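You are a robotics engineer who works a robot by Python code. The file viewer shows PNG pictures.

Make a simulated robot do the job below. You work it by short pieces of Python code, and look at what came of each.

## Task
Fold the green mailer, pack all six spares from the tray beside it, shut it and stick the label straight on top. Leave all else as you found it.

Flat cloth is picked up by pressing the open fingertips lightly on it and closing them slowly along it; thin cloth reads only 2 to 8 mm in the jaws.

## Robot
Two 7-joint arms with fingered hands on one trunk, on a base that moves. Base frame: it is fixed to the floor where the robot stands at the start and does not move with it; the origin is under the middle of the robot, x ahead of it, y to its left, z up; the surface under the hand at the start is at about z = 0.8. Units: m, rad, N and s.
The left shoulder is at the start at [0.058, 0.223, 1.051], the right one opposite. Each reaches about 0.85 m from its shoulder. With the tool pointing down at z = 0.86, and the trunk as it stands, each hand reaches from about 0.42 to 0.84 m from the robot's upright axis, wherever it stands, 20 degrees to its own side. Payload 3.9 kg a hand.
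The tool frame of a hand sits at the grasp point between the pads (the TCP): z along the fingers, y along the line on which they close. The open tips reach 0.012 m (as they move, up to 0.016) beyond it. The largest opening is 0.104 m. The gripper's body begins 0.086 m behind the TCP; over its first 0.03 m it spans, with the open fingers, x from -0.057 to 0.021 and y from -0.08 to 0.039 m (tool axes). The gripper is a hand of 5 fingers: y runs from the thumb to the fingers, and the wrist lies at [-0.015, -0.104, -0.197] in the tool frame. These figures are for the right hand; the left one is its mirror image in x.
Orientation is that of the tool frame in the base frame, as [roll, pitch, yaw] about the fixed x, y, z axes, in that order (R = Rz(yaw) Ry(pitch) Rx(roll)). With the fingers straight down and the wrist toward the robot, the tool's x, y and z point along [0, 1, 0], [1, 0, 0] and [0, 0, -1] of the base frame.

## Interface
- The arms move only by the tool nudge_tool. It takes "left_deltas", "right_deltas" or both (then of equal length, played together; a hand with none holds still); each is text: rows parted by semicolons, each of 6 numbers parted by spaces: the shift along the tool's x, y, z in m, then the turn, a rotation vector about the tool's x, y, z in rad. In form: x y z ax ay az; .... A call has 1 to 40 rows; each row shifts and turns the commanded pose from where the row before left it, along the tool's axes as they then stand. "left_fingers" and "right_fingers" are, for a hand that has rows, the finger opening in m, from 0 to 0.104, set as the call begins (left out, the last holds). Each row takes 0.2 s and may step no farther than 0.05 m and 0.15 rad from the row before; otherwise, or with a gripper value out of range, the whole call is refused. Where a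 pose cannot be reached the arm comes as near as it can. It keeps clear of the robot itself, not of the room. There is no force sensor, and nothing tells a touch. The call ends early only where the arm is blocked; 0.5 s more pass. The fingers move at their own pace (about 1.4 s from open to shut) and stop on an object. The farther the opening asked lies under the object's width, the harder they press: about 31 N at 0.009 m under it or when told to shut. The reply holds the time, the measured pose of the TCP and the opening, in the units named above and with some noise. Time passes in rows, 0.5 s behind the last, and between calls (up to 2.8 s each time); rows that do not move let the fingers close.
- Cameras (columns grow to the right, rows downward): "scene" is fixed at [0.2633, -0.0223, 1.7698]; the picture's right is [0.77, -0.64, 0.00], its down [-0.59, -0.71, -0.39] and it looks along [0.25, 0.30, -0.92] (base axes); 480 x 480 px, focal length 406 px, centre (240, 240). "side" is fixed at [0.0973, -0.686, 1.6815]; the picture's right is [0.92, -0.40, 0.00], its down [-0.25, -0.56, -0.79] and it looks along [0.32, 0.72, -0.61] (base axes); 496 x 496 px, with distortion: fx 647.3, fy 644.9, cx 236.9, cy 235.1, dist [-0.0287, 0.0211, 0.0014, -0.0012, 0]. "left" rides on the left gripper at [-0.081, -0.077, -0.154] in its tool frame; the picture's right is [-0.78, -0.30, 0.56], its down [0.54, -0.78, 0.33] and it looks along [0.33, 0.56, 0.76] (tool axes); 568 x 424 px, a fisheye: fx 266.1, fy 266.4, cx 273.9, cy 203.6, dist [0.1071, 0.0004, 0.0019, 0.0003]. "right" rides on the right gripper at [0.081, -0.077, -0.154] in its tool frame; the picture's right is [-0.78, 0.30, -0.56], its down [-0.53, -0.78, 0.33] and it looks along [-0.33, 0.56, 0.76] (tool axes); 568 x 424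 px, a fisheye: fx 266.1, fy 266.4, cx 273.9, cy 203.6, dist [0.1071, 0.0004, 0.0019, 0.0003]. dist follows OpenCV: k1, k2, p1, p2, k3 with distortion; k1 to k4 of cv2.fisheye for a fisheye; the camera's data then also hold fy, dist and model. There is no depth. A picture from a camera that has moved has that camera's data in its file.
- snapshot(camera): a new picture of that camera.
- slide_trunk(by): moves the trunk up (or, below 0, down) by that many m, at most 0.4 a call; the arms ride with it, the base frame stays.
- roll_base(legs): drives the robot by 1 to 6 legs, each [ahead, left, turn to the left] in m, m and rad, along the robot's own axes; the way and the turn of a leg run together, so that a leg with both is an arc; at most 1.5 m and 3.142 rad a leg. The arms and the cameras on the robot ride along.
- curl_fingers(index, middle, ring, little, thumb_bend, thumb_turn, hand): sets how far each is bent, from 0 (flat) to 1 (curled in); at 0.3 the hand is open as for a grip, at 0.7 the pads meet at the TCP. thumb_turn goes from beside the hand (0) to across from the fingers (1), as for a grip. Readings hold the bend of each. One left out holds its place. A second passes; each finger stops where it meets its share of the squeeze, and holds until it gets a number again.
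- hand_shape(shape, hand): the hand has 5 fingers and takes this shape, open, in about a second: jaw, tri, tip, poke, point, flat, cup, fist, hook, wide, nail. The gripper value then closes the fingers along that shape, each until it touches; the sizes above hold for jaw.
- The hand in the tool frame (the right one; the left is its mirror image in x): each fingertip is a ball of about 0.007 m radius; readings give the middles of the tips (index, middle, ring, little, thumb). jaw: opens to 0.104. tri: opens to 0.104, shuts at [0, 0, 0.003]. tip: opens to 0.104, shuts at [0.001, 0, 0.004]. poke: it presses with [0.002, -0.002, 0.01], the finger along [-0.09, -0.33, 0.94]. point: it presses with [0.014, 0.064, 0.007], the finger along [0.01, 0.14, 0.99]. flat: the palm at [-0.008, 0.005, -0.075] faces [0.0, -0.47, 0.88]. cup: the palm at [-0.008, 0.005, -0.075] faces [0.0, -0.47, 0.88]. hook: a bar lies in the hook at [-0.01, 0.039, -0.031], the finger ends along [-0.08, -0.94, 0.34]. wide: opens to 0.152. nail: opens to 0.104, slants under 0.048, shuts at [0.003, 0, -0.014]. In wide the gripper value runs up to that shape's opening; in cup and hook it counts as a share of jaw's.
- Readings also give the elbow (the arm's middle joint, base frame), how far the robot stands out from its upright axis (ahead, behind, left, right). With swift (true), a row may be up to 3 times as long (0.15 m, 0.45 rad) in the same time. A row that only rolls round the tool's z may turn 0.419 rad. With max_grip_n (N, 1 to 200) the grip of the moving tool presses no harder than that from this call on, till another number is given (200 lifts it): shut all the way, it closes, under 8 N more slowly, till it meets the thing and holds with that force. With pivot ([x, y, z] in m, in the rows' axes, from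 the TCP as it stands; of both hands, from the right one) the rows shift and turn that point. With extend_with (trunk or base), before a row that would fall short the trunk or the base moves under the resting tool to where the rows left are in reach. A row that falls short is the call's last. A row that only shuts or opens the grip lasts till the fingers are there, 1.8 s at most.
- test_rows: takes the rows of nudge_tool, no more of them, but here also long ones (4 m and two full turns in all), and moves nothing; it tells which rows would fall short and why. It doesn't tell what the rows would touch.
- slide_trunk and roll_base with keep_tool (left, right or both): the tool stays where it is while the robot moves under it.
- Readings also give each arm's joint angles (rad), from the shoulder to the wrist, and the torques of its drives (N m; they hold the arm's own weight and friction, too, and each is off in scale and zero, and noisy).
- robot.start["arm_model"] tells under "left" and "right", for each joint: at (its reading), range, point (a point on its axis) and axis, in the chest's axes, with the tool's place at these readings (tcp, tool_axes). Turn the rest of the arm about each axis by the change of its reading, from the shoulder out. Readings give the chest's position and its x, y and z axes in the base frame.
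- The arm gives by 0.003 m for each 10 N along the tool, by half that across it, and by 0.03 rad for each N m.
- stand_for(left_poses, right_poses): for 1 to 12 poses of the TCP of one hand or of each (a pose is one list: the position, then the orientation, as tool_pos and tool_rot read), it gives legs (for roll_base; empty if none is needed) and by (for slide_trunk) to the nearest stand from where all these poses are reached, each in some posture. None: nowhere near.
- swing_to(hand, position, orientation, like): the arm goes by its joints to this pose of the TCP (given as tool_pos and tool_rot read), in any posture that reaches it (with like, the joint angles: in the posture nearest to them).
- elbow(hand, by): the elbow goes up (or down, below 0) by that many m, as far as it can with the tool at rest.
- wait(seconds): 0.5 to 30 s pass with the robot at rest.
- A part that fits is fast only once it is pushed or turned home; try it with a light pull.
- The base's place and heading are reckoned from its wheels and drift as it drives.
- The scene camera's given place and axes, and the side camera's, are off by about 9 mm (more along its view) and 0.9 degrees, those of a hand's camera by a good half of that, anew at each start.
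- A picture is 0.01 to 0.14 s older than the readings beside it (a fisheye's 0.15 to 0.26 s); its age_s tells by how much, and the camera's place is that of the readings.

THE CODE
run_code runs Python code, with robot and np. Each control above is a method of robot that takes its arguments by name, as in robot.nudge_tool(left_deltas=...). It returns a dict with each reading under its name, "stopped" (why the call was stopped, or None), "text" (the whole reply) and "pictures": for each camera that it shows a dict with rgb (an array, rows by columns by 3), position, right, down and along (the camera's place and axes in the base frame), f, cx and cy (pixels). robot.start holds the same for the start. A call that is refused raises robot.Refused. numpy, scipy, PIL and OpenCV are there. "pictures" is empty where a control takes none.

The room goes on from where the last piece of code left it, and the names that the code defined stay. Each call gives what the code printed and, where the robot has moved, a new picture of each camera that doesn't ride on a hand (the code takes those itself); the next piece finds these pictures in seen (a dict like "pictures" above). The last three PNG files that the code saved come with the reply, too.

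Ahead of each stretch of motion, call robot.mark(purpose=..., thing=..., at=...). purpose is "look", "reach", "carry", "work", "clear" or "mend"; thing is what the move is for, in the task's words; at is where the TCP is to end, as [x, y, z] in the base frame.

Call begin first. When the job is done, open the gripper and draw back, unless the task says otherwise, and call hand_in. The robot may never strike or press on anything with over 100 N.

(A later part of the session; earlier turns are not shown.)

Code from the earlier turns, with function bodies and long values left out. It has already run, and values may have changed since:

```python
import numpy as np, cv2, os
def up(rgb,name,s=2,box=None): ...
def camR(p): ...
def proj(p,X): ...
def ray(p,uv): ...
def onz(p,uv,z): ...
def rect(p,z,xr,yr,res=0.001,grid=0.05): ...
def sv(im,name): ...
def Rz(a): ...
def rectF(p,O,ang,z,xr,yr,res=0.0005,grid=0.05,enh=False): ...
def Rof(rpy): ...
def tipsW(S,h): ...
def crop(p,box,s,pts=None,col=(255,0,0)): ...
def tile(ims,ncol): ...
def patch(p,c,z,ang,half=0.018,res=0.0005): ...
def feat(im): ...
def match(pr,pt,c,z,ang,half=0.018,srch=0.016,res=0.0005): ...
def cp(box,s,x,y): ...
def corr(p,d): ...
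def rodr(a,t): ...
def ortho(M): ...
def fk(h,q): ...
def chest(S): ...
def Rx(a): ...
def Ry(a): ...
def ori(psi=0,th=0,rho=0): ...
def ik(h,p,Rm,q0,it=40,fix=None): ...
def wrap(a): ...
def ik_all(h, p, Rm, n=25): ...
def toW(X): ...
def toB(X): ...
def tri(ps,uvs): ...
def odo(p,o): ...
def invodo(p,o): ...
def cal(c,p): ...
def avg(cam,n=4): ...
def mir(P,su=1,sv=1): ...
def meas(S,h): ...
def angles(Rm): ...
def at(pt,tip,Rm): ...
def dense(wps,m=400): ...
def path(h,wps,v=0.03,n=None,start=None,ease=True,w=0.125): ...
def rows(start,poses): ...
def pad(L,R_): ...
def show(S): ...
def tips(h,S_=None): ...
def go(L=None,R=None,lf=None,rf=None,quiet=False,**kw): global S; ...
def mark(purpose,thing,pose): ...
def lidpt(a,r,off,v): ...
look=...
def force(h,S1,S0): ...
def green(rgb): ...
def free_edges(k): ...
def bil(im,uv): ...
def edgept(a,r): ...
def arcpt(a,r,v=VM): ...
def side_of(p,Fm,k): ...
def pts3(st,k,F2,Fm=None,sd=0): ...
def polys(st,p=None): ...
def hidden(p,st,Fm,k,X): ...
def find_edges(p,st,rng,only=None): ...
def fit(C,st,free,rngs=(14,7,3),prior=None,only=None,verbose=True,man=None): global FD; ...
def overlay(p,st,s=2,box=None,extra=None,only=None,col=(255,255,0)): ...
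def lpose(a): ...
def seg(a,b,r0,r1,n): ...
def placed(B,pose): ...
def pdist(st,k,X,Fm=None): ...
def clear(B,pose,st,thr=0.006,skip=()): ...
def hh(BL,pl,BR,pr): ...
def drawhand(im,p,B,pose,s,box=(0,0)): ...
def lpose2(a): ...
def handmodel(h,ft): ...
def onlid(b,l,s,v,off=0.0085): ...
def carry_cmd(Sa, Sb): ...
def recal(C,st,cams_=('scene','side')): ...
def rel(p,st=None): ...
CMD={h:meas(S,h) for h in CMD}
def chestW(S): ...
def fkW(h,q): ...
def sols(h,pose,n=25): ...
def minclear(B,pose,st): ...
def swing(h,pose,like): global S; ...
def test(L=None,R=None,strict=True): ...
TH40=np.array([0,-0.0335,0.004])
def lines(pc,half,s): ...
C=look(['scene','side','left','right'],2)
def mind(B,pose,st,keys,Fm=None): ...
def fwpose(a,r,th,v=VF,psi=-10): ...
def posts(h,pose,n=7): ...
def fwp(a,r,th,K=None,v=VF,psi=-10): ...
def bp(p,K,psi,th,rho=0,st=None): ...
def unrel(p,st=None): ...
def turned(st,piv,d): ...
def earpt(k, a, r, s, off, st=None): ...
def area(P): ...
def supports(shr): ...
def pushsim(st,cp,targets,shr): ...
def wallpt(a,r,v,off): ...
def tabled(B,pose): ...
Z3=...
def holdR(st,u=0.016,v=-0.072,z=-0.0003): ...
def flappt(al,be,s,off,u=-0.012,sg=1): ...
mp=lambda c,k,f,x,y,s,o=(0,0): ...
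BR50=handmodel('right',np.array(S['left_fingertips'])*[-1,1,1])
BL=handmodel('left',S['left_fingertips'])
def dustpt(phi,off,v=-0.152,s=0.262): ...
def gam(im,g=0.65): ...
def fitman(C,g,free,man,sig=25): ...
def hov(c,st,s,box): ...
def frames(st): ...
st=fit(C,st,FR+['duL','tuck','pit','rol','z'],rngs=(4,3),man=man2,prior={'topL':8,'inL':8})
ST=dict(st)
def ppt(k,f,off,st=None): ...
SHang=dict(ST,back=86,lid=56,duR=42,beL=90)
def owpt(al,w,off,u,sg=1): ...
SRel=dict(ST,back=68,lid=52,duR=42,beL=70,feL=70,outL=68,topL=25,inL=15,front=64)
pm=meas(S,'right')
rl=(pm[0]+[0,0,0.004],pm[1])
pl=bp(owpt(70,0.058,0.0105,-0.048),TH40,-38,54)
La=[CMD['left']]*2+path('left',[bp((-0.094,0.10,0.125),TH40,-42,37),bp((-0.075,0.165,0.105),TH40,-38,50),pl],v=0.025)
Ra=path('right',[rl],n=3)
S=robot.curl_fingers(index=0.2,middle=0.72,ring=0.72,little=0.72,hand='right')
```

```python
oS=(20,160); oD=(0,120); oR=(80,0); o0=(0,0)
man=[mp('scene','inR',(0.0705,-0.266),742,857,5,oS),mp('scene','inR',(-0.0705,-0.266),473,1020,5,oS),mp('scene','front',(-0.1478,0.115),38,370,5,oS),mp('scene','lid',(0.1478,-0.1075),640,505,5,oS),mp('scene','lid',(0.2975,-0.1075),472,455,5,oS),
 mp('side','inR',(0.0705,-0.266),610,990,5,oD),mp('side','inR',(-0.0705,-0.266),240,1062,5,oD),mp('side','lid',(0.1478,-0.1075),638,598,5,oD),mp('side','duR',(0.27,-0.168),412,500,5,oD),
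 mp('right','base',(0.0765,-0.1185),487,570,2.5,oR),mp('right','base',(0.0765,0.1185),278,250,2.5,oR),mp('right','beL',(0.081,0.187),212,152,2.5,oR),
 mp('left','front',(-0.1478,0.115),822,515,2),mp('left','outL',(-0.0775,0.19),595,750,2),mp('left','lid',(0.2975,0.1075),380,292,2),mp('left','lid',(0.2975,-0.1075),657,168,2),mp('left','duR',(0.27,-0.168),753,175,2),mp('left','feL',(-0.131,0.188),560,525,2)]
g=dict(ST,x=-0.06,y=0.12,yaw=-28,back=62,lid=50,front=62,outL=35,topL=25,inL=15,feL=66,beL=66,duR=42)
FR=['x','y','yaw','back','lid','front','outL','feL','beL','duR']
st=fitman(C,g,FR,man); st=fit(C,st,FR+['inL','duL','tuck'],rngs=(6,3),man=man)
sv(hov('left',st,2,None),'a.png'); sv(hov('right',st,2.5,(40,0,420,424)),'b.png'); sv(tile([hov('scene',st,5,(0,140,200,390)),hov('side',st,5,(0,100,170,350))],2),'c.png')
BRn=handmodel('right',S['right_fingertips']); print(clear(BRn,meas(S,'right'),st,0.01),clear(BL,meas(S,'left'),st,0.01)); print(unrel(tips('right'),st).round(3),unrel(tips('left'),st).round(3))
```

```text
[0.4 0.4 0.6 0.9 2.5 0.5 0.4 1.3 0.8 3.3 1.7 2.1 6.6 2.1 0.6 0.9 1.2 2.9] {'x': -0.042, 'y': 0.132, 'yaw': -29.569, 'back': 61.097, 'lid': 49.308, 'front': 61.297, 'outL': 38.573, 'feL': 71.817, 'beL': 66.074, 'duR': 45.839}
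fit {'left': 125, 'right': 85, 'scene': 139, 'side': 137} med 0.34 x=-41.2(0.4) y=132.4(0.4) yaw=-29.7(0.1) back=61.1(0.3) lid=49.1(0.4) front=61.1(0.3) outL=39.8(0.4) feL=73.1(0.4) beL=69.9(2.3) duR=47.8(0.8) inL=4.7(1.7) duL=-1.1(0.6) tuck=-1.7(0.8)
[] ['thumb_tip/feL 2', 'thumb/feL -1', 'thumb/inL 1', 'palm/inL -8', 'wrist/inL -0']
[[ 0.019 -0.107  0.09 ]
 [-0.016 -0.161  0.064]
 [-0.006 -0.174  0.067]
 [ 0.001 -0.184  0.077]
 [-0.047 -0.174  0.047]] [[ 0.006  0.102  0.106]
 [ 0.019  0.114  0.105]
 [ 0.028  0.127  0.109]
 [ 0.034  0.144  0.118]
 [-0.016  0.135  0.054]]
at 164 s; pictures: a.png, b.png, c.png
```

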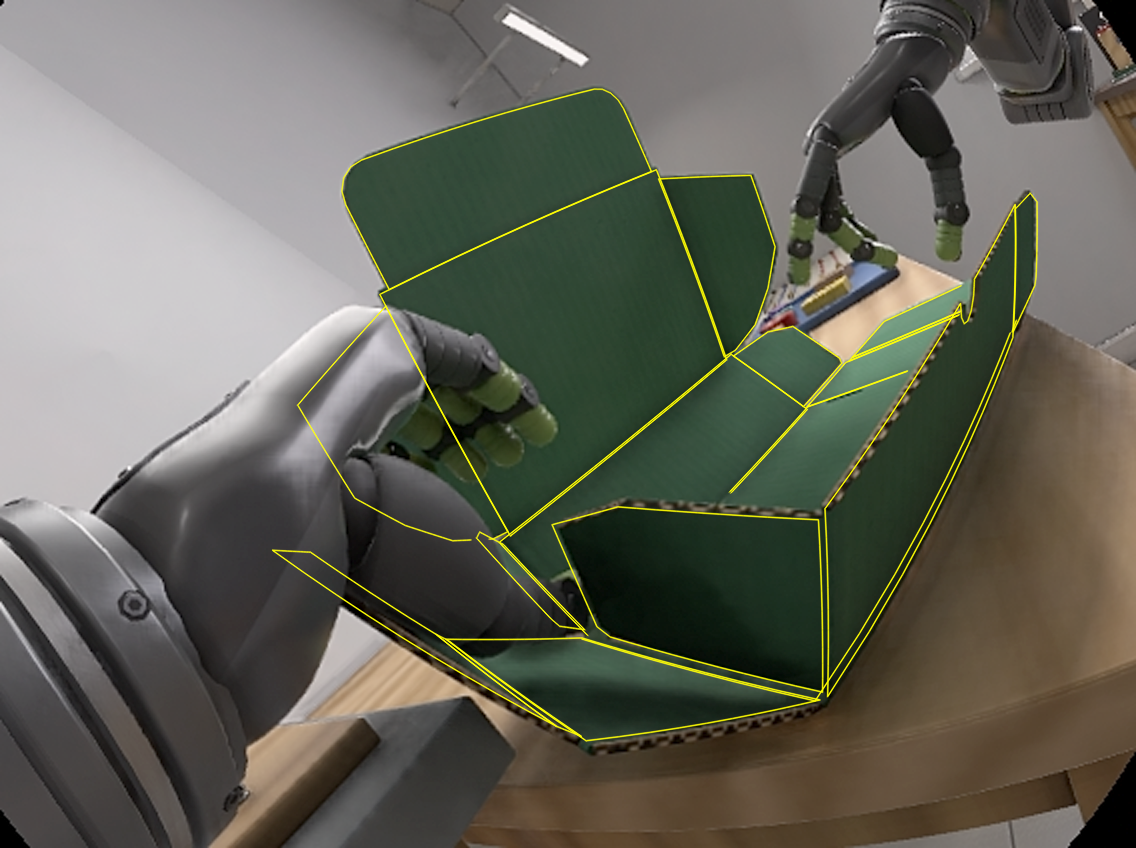

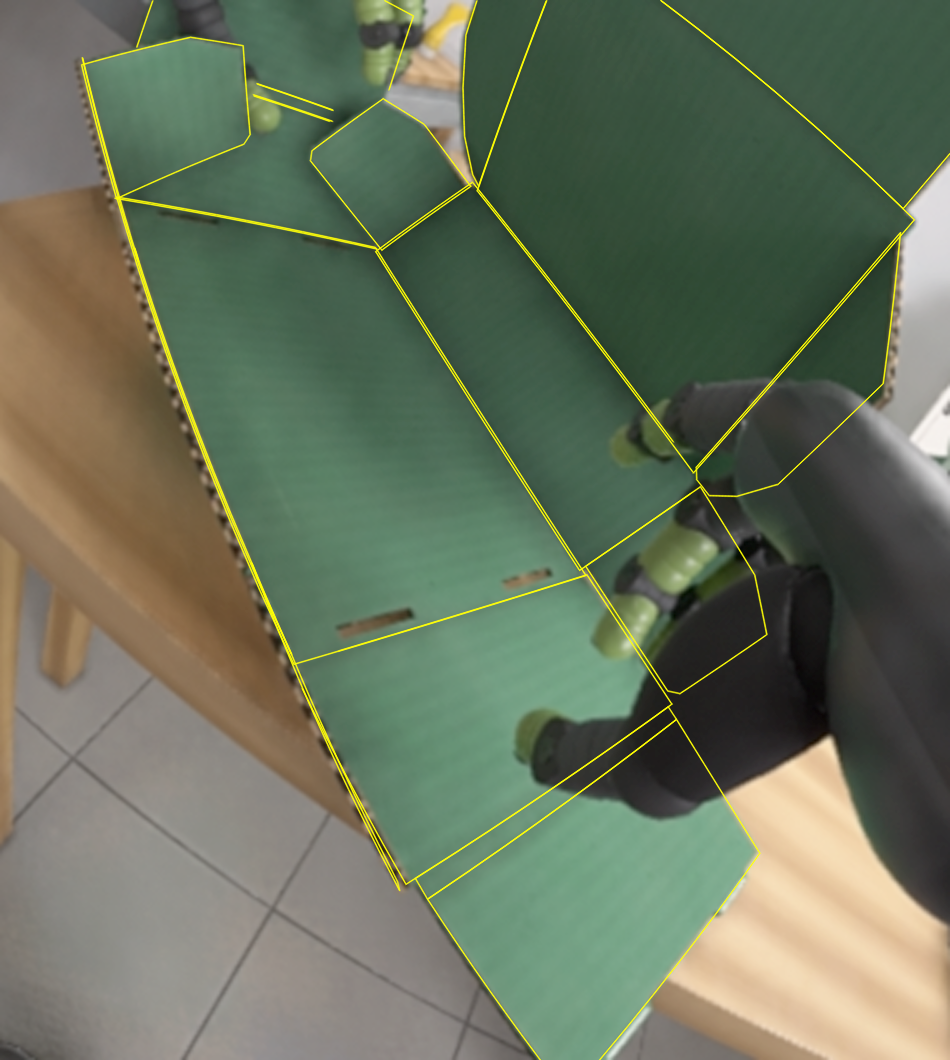

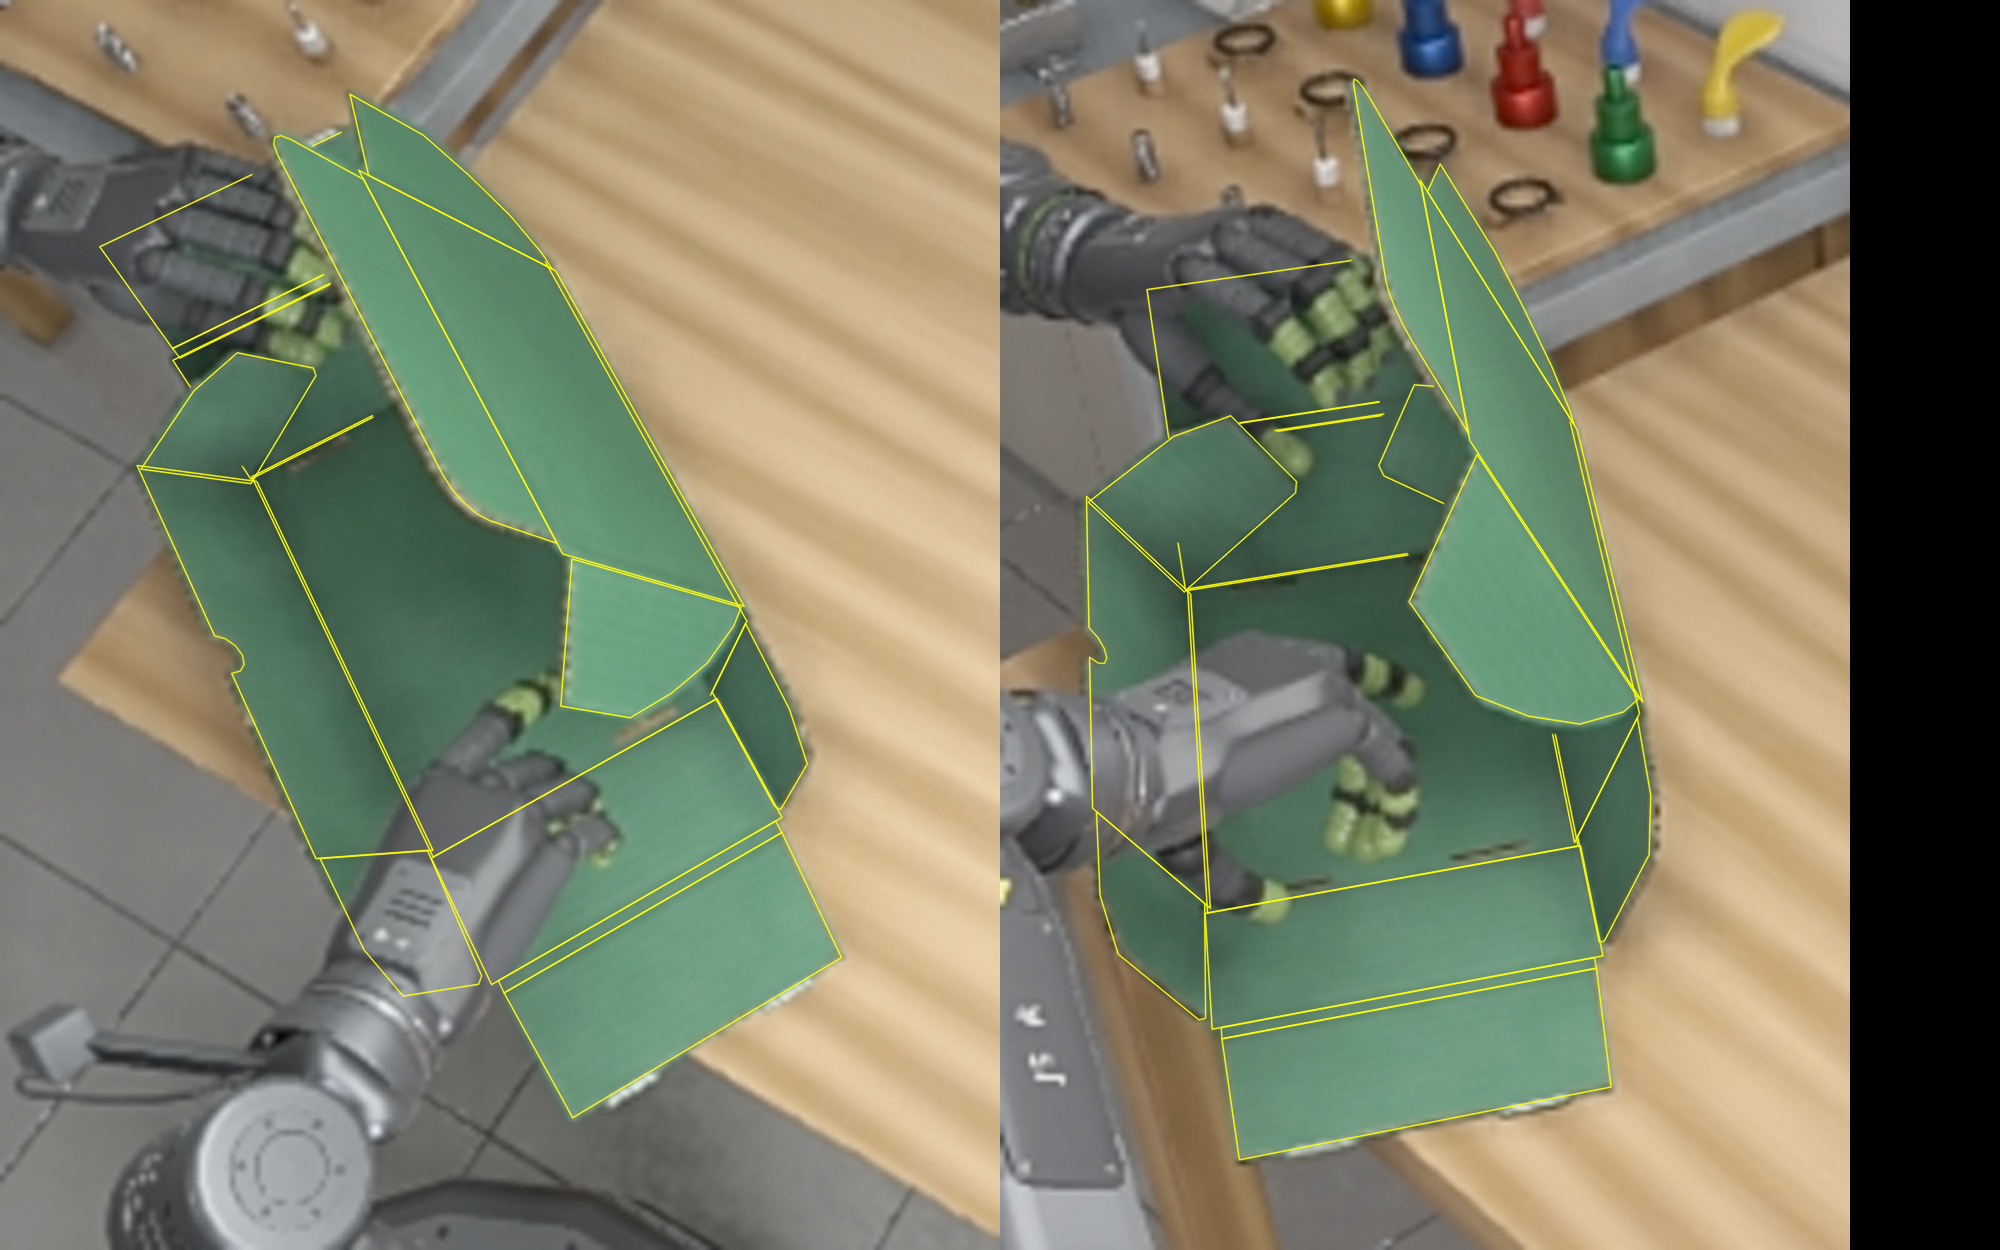

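```python
ST=dict(st); ST.update(duL=0,tuck=0)
SF=dict(ST,outL=50,topL=25,inL=12,feL=67,beL=66)
cl=unrel(tips('left')[4]); a0=angles(CMD['left'][1]); ps0=a0[0]-ST['yaw']
La=path('left',[bp(cl+[0,0.0,0.035],TH40,ps0,52),bp(cl+[-0.025,0.012,0.085],TH40,ps0,48),bp(cl+[-0.05,0.04,0.11],TH40,ps0,46),bp(cl+[-0.09,0.075,0.115],TH40,ps0,46)],v=0.022)
print([[c for c in clear(BL,p_,SF,0.006) if 'inL' not in c] for p_ in La],clear(BL,La[-1],SF,0.02),[tabled(BL,p_) for p_ in La])
VP=-0.065
c0=CMD['right']; pin=bp(wallpt(62,0.054,VP,0),Z3,8,26)
Ra=path('right',[(c0[0]+[-0.008,0,0.035],c0[1]),bp(wallpt(62,0.105,VP-0.02,-0.008),Z3,16,25),bp(wallpt(62,0.085,VP,0),Z3,8,26),pin],v=0.022)
print([clear(BR50,p_,SF,0.005) for p_ in Ra],min(hh(BL,a,BR50,b) for a,b in zip(*pad(La,Ra))))
test(L=La,R=Ra); mark('mend','green mailer',pin); go(L=La,R=Ra,rf=0.05)
look(n=4); st=fit(C,SF,['x','y','yaw','back','lid','front','outL','inL','feL','duR'],rngs=(20,10,5,3))
sv(hov('left',st,2,None),'a.png'); sv(hov('right',st,2,None),'b.png'); sv(tile([hov('scene',st,4,(0,140,200,390)),hov('side',st,4,(0,100,170,350))],2),'c.png')
```

```text
[['thumb/feL -2', 'thumb/topL 6'], ['thumb/feL 5'], [], [], [], [], [], [], [], [], []] [] [0.026, 0.035, 0.052, 0.069, 0.084, 0.099, 0.111, 0.117, 0.122, 0.125, 0.126]
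[[], [], [], [], [], [], [], [], [], [], [], []] (0.208, 'index_tip', 'index')
t 169.1 stopped None chest [-0.57   0.019  0.388] [-0.305, 0.086]
left [-0.0247  0.3469  0.1969] [-76.1  46.3   0.2] err mm [-0.3 -0.4  1.1] mrad [-5. -3. -4.] w 0.05 jaw [0.51, 0.51, 0.51, 0.5, 0.52, 1.0] 
   q [0.862, 0.84, -0.475, 0.932, 2.351, -1.541, -1.494] tau [12.84, 8.7, 5.48, 4.13, 1.21, 0.14, 0.06] elb [-0.35  0.48  0.25]
right [-0.1638  0.1266  0.0467] [-21.8  26.    0.1] err mm [-2.   0.2 -1. ] mrad [ 1. -0. -2.] w 0.0501 wide [0.5, 0.51, 0.51, 0.5, 0.5, 1.0] 
   q [1.346, -0.33, -2.059, 1.552, 0.572, -2.002, 2.368] tau [15.31, -2.16, 4.82, 0.78, -0.72, -0.71, 0.04] elb [-0.24 -0.08  0.3 ]
fit {'left': 119, 'right': 74, 'scene': 134, 'side': 134} med 0.26 x=-42.1(0.6) y=130.4(0.5) yaw=-29.7(0.1) back=60.0(0.3) lid=50.1(0.4) front=61.4(0.4) outL=38.3(0.6) inL=7.0(1.2) feL=64.9(1.9) duR=47.8(1.8)
at 169 s; pictures: scene, side, a.png, b.png, c.png
```

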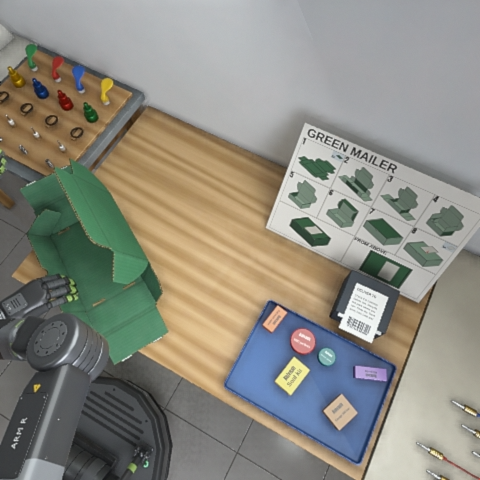

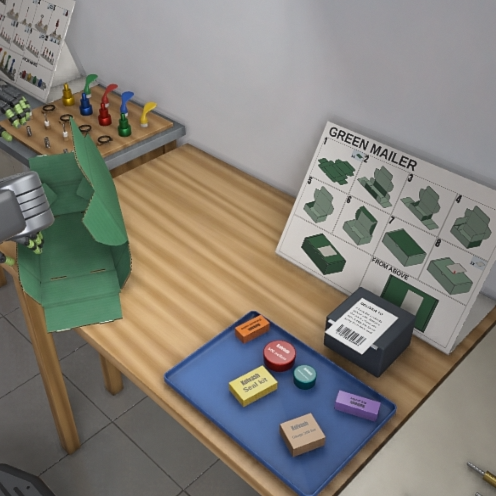

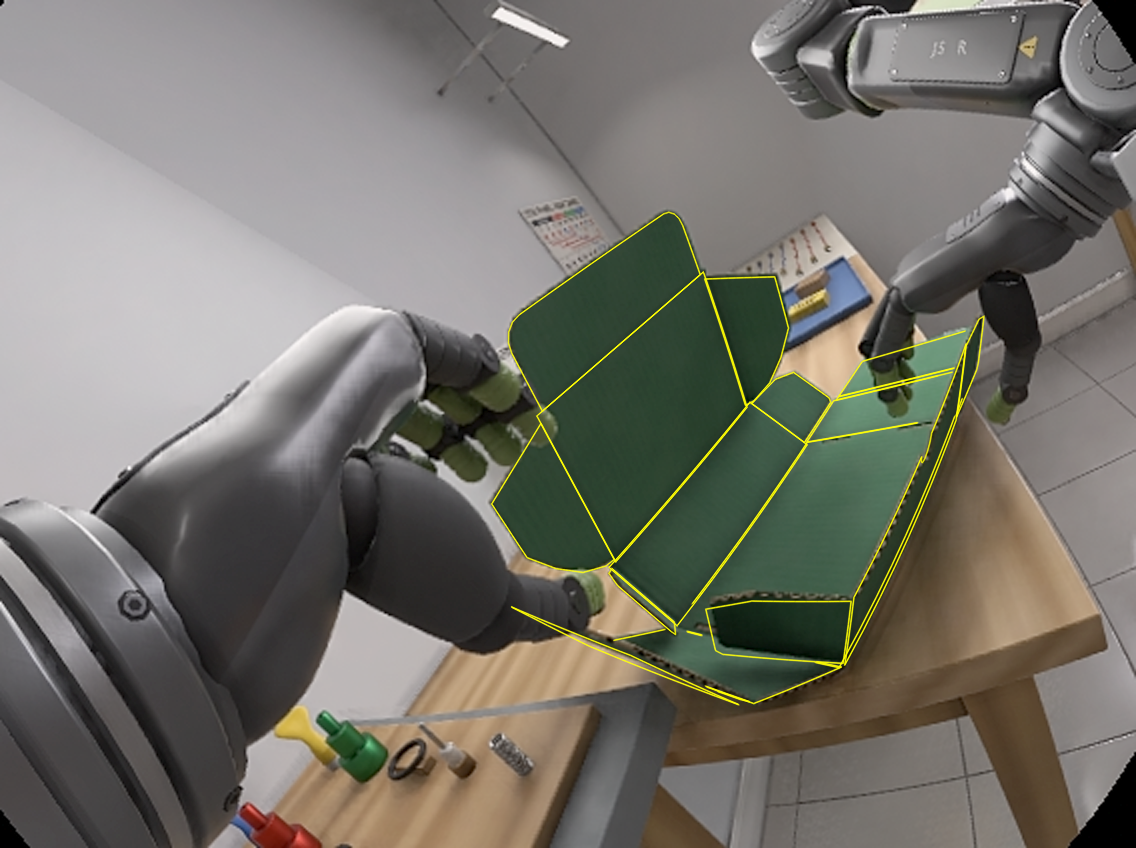

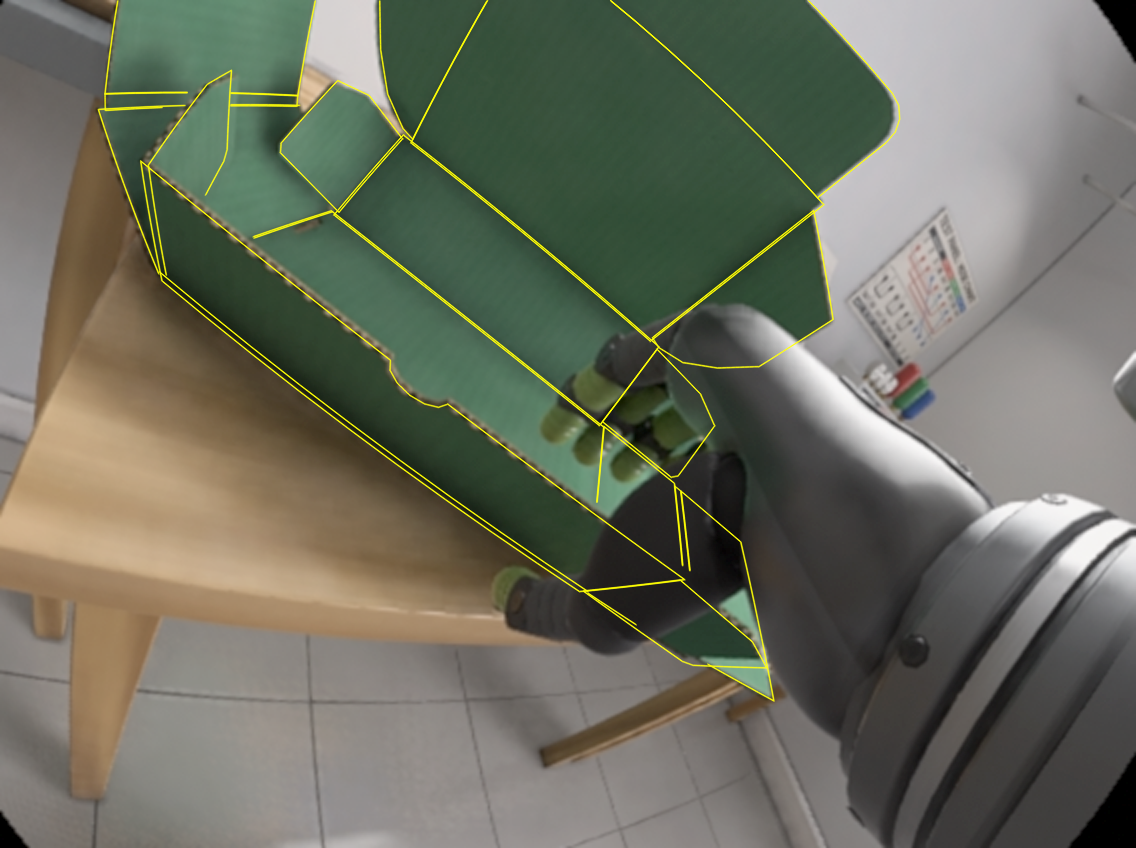

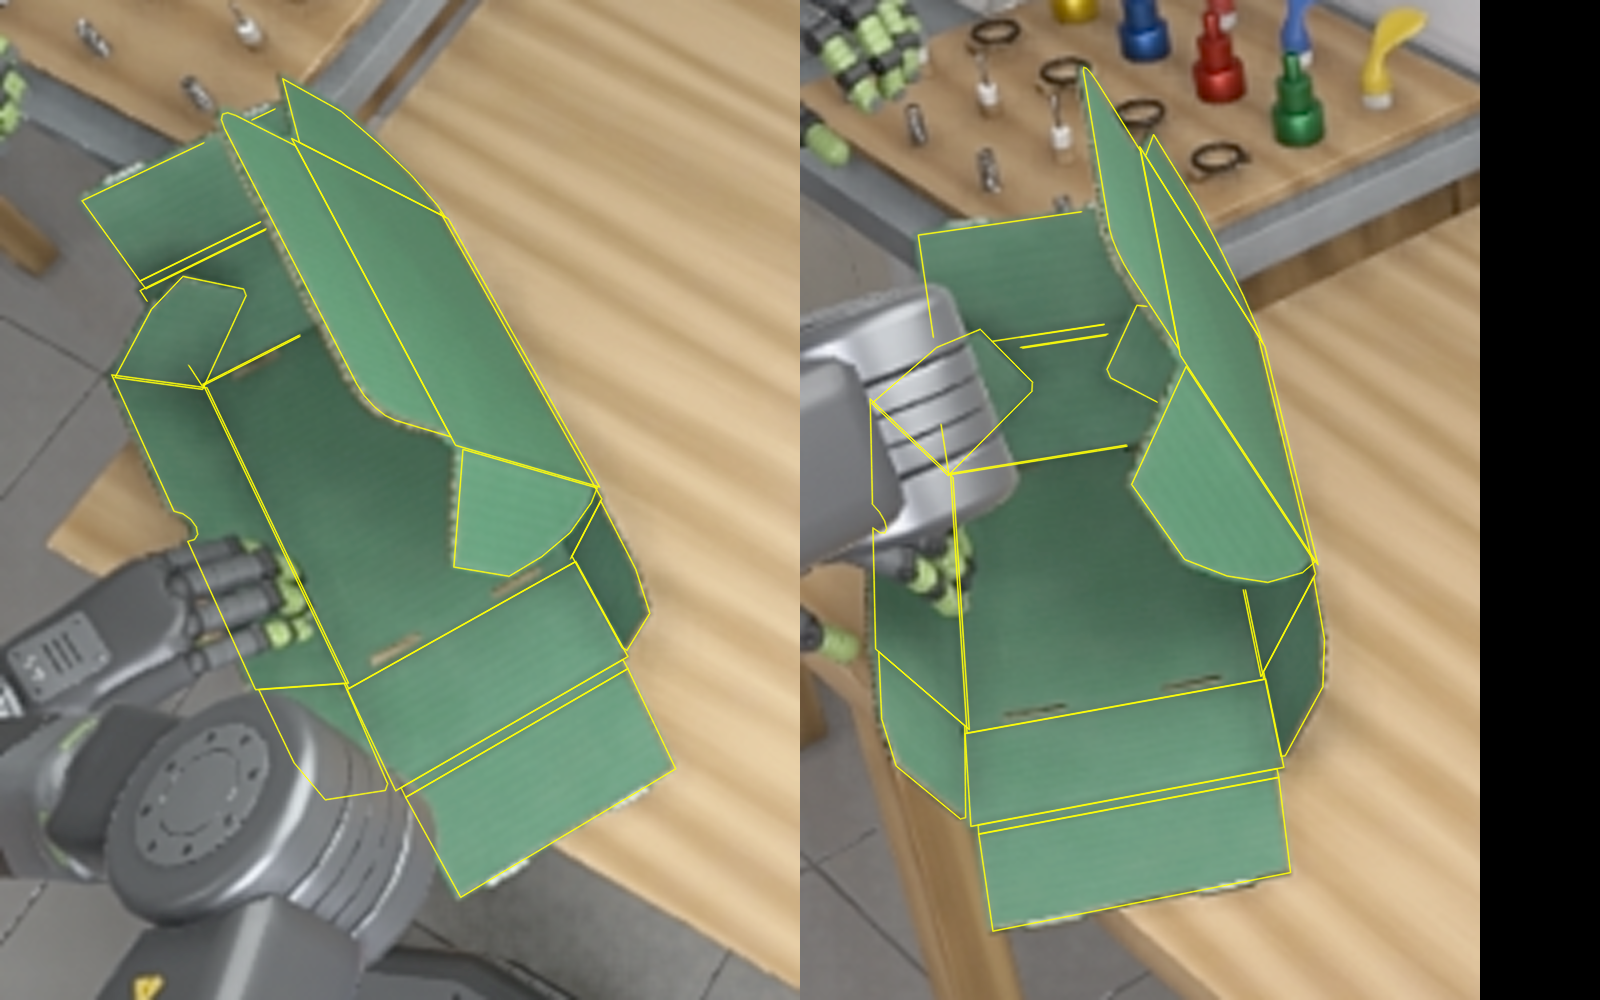

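```python
ST=dict(st); ML=np.array([0.011,0.032,0.004])
pin=bp(wallpt(61.5,0.054,VP,0),Z3,8,26)
mark('reach','green mailer',pin); go(R=path('right',[pin],n=1)+[pin]*5,rf=0.0,max_grip_n=20,quiet=True); print(S['right_gripper_width'],S['right_fingertips'])
S1_=dict(ST,x=-0.072,y=0.03,yaw=0); SN=dict(S1_,x=-0.062)
p1=bp((-0.1022,VP,0.0495),Z3,8,22,st=S1_)
Ra=path('right',[p1,bp((-0.093,VP,0.0505),Z3,8,14,st=S1_),bp((-0.0765,VP,0.0505),Z3,8,2,st=SN)],v=0.017,w=0.08)
pl=bp((-0.042,0.228,0.10),ML,-90,58,st=SN)
La=path('left',[(CMD['left'][0]+[-0.05,-0.02,0],CMD['left'][1]),(pl[0]+[0,0.015,0.03],pl[1]),pl],n=len(Ra)-4); La=[CMD['left']]*4+La
fut=[bp(flappt(90,45,0.05,0.009,-0.042),ML,-90,50,st=SN)]
print(len(Ra),clear(BL,pl,SN,0.02),tabled(BL,pl))
test(L=La+path('left',fut,start=pl),R=Ra); mark('carry','green mailer',Ra[-1]); go(L=La,R=Ra)
look(n=4); st=fit(C,dict(SN,front=85),['x','y','yaw','back','lid','front','outL','inL','feL','duR'],rngs=(30,18,10,5,3))
sv(hov('left',st,2,None),'a.png'); sv(hov('right',st,2,None),'b.png'); sv(tile([hov('scene',st,4,(0,160,240,390)),hov('side',st,4,(0,100,240,360))],2),'c.png')
```

```text
0.0058 [[0.0067, 0.0052, 0.0048], [-0.0113, 0.0078, 0.0051], [-0.0278, 0.008, -0.0004], [-0.0436, 0.0119, -0.0118], [-0.0005, -0.0147, 0.0024]]
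17 ['index/inL 19', 'middle/inL 17'] 0.039
t 175.3 stopped None chest [-0.571  0.016  0.389] [-0.305, 0.086]
left [-0.1153  0.2784  0.0739] [-89.6  58.   -0.1] err mm [-0.3  0.  -1.1] mrad [-0.  1.  5.] w 0.05 jaw [0.51, 0.51, 0.51, 0.5, 0.52, 1.0] 
   q [0.581, 0.705, -0.496, 0.892, 2.484, -1.723, -1.813] tau [11.39, 8.14, 4.65, 3.78, 1.14, -0.29, 0.01] elb [-0.38  0.45  0.18]
right [-0.1373 -0.0345  0.0536] [ 7.8  1.8 -0.1] err mm [1.2 0.5 3.1] mrad [-1.  3. -4.] w 0.0 wide [0.7, 0.71, 0.72, 0.72, 0.68, 1.0] 
   q [1.606, 0.468, -2.086, 2.107, 0.571, -1.232, 1.855] tau [15.28, -0.65, 4.31, 0.38, -0.62, -0.03, 0.0] elb [-0.23 -0.34  0.38]
fit {'left': 75, 'right': 92, 'scene': 154, 'side': 118} med 0.29 x=-53.6(0.5) y=26.6(0.5) yaw=-1.8(0.1) back=64.0(0.4) lid=49.1(0.4) front=79.9(0.3) outL=39.7(1.1) inL=2.5(1.5) feL=72.6(1.5) duR=48.6(1.3)
at 175 s; pictures: scene, side, a.png, b.png, c.png
```

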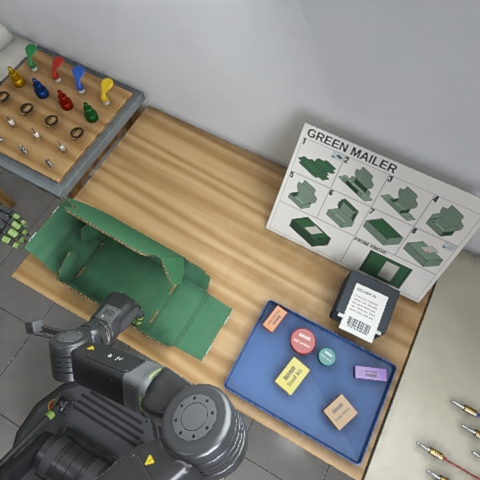

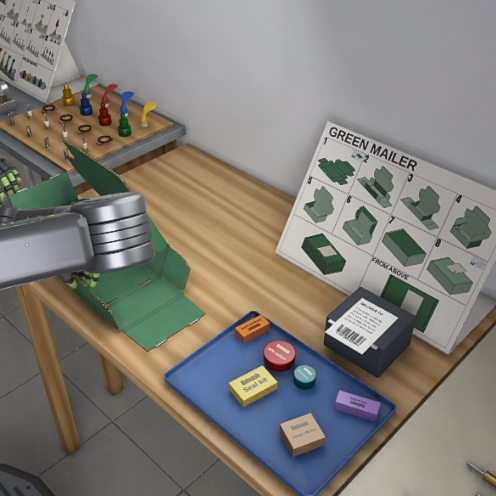

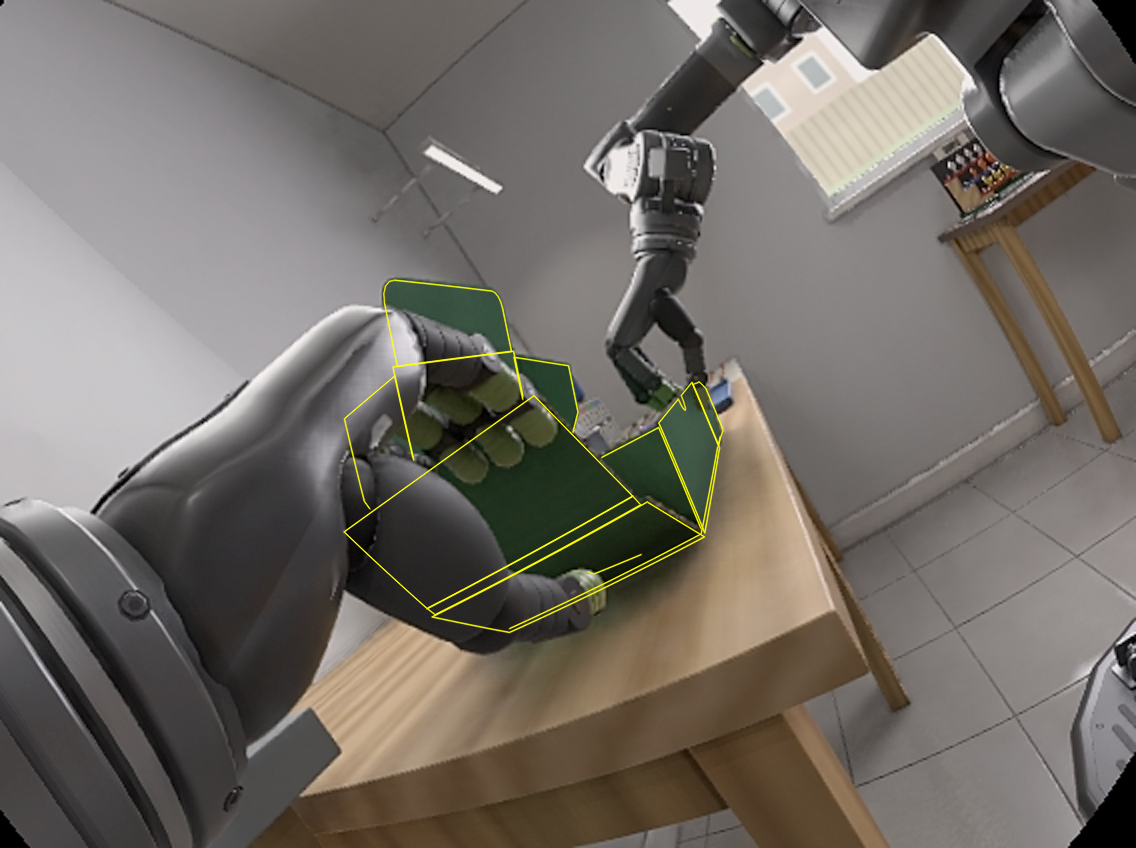

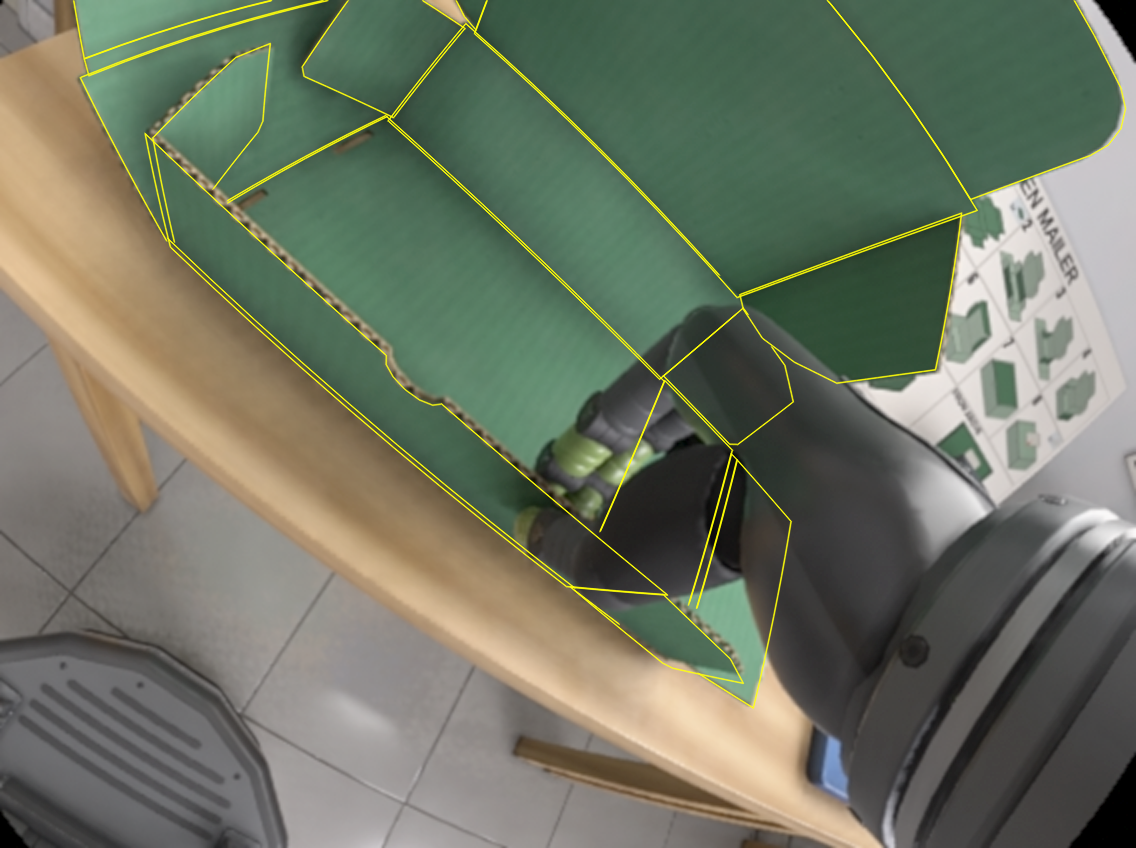

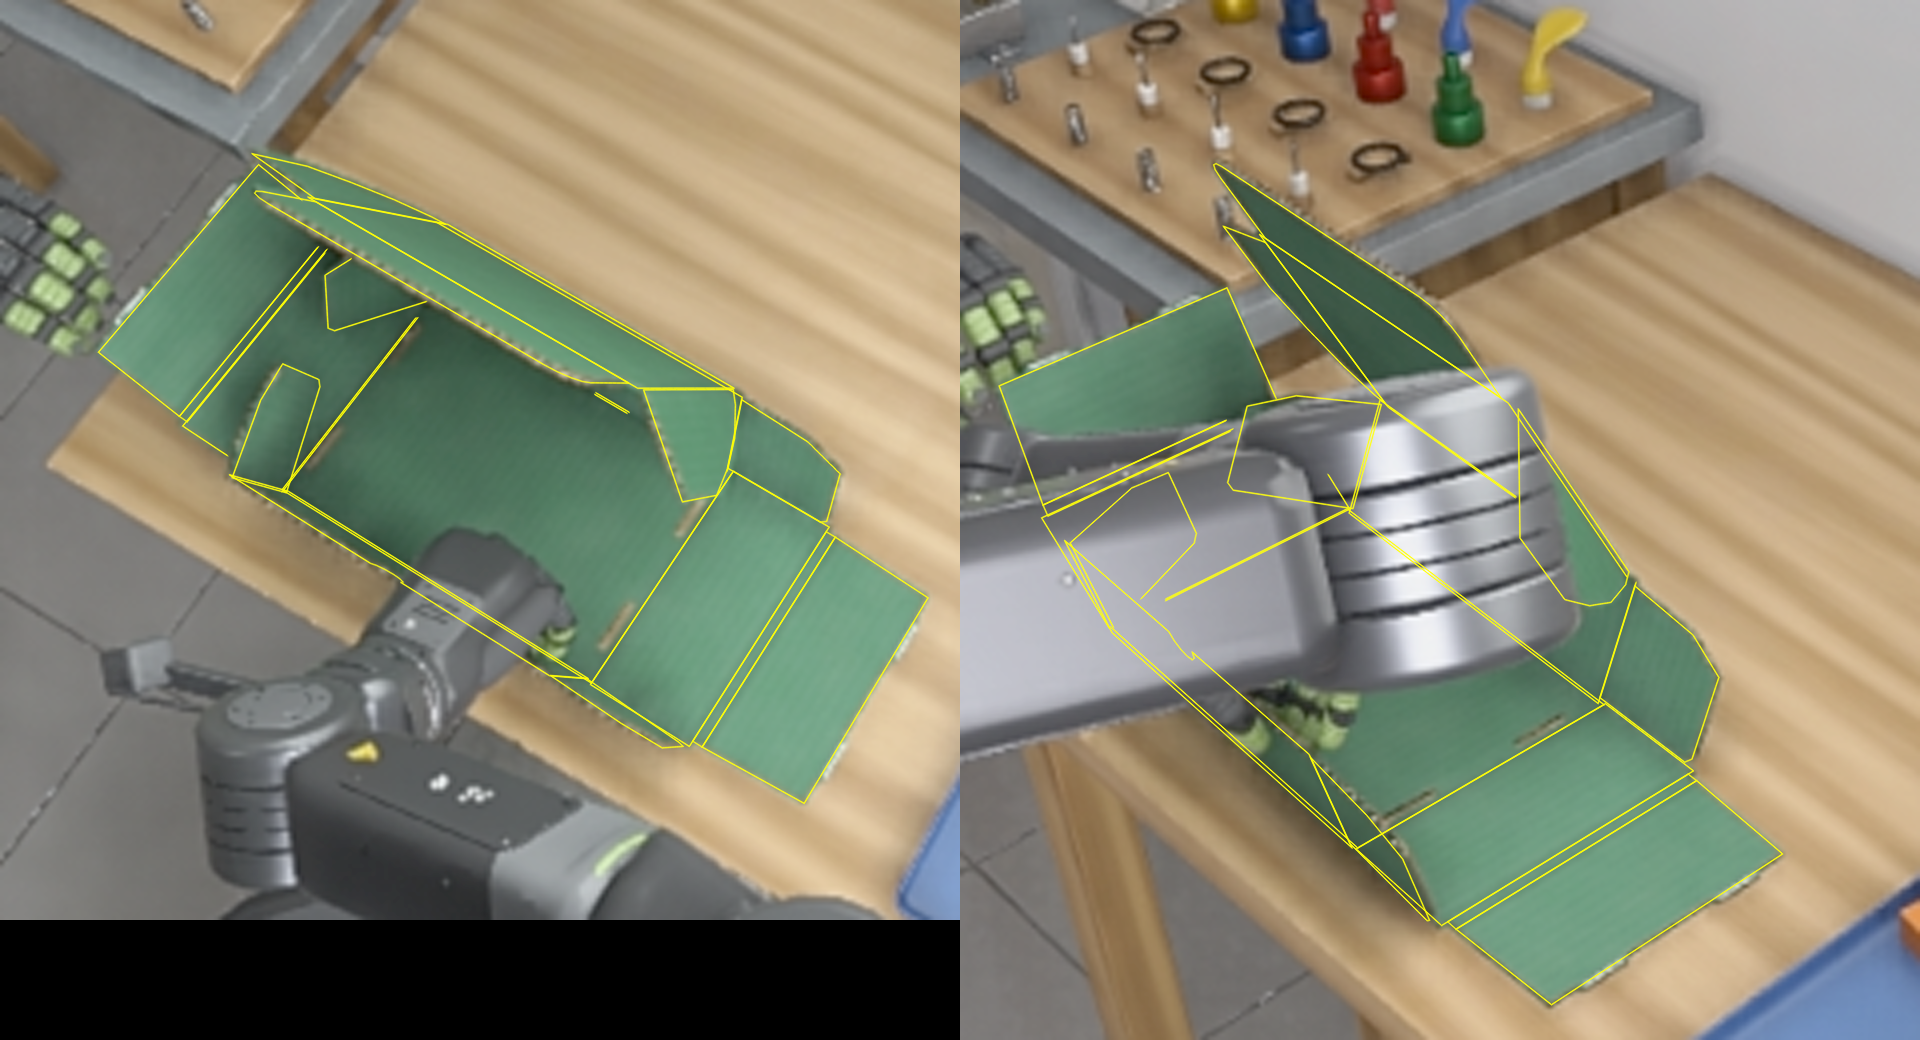

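```python
ST=dict(st); UF=-0.041
def flap2(al,g1,g2,s,off,u,sg=1):
    a=np.radians(al); g=a+np.radians(g1); b=g+np.radians(g2)
    q=np.array([0.1185,0])+0.0715*np.array([np.cos(a),np.sin(a)])+0.0067*np.array([np.cos(g),np.sin(g)])+s*np.array([np.cos(b),np.sin(b)])+off*np.array([np.sin(b),-np.cos(b)])
    return np.array([u,sg*q[0],q[1]])
arc=[(39,27,0.05,0.024,58),(45,28,0.05,0.017,58),(54,30,0.05,0.014,58),(64,33,0.05,0.012,57),(74,37,0.049,0.011,55),(83,42,0.047,0.010,52),(89,48,0.044,0.009,50),(90,57,0.042,0.0085,47),(90,66,0.041,0.0085,43),(90,73,0.04,0.0085,39),(90,77,0.04,0.0085,37)]
La=[bp(flap2(a,b*.7,b*.3,s,off,UF),ML,-90,th) for a,b,s,off,th in arc]
c0=CMD['right']; Ra=[c0]*3+[(c0[0]+[0.009*f,0,0],ori(7.8,2-5*f)) for f in(0.15,0.4,0.7,0.9,1)]
print([unrel(p_[0]+p_[1]@TH40).round(3).tolist() for p_ in La[5:]],hh(BL,La[-1],handmodel('right',S['right_fingertips']),Ra[-1]))
test(L=La,R=Ra); mark('work','green mailer',La[-1]); go(L=La,R=Ra)
look(n=4); st=fit(C,dict(ST,front=88,outL=90,topL=52,inL=22,feL=90,beL=105),['x','y','yaw','back','lid','front','outL','inL','duR'],rngs=(14,8,4,3))
sv(hov('left',st,2,None),'a.png'); sv(tile([gam(crop(C['right'],(40,0,300,200),3.6)),hov('right',st,3.6,(40,0,300,200))],2),'b.png'); sv(tile([gam(crop(C['scene'],(20,190,180,340),6)),hov('scene',st,6,(20,190,180,340))],2),'c.png')
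```

```text
[[-0.052, 0.146, 0.07], [-0.052, 0.132, 0.064], [-0.052, 0.128, 0.059], [-0.052, 0.128, 0.056], [-0.052, 0.128, 0.054], [-0.052, 0.128, 0.053]] (0.101, 'middle', 'index')
t 178.0 stopped None chest [-0.572  0.015  0.389] [-0.305, 0.086]
left [-0.1036  0.133   0.0798] [-92.2  37.4   0.3] err mm [-1.2  0.9  3.1] mrad [-8. -4. -5.] w 0.051 jaw [0.51, 0.5, 0.51, 0.5, 0.5, 1.0] 
   q [0.658, 0.672, -0.702, 1.391, 2.149, -1.234, -1.466] tau [9.92, 4.6, 4.17, 2.97, 0.0, 0.3, -0.09] elb [-0.37  0.44  0.18]
right [-0.1308 -0.0354  0.054 ] [ 7.7 -3.2 -0.1] err mm [-1.3 -0.4  3.5] mrad [-1.  3. -1.] w 0.0 wide [0.7, 0.71, 0.72, 0.72, 0.68, 1.0] 
   q [1.63, 0.464, -2.063, 2.033, 0.723, -1.161, 1.754] tau [15.59, -0.88, 3.93, 0.31, -0.72, 0.59, -0.02] elb [-0.23 -0.33  0.39]
fit {'left': 72, 'right': 88, 'scene': 134, 'side': 91} med 0.34 x=-53.3(0.5) y=27.2(0.5) yaw=-1.6(0.1) back=67.6(0.4) lid=49.3(0.5) front=88.1(0.3) outL=89.4(0.5) inL=22.0(1.1) duR=49.2(1.3)
at 178 s; pictures: scene, side, a.png, b.png, c.png
```

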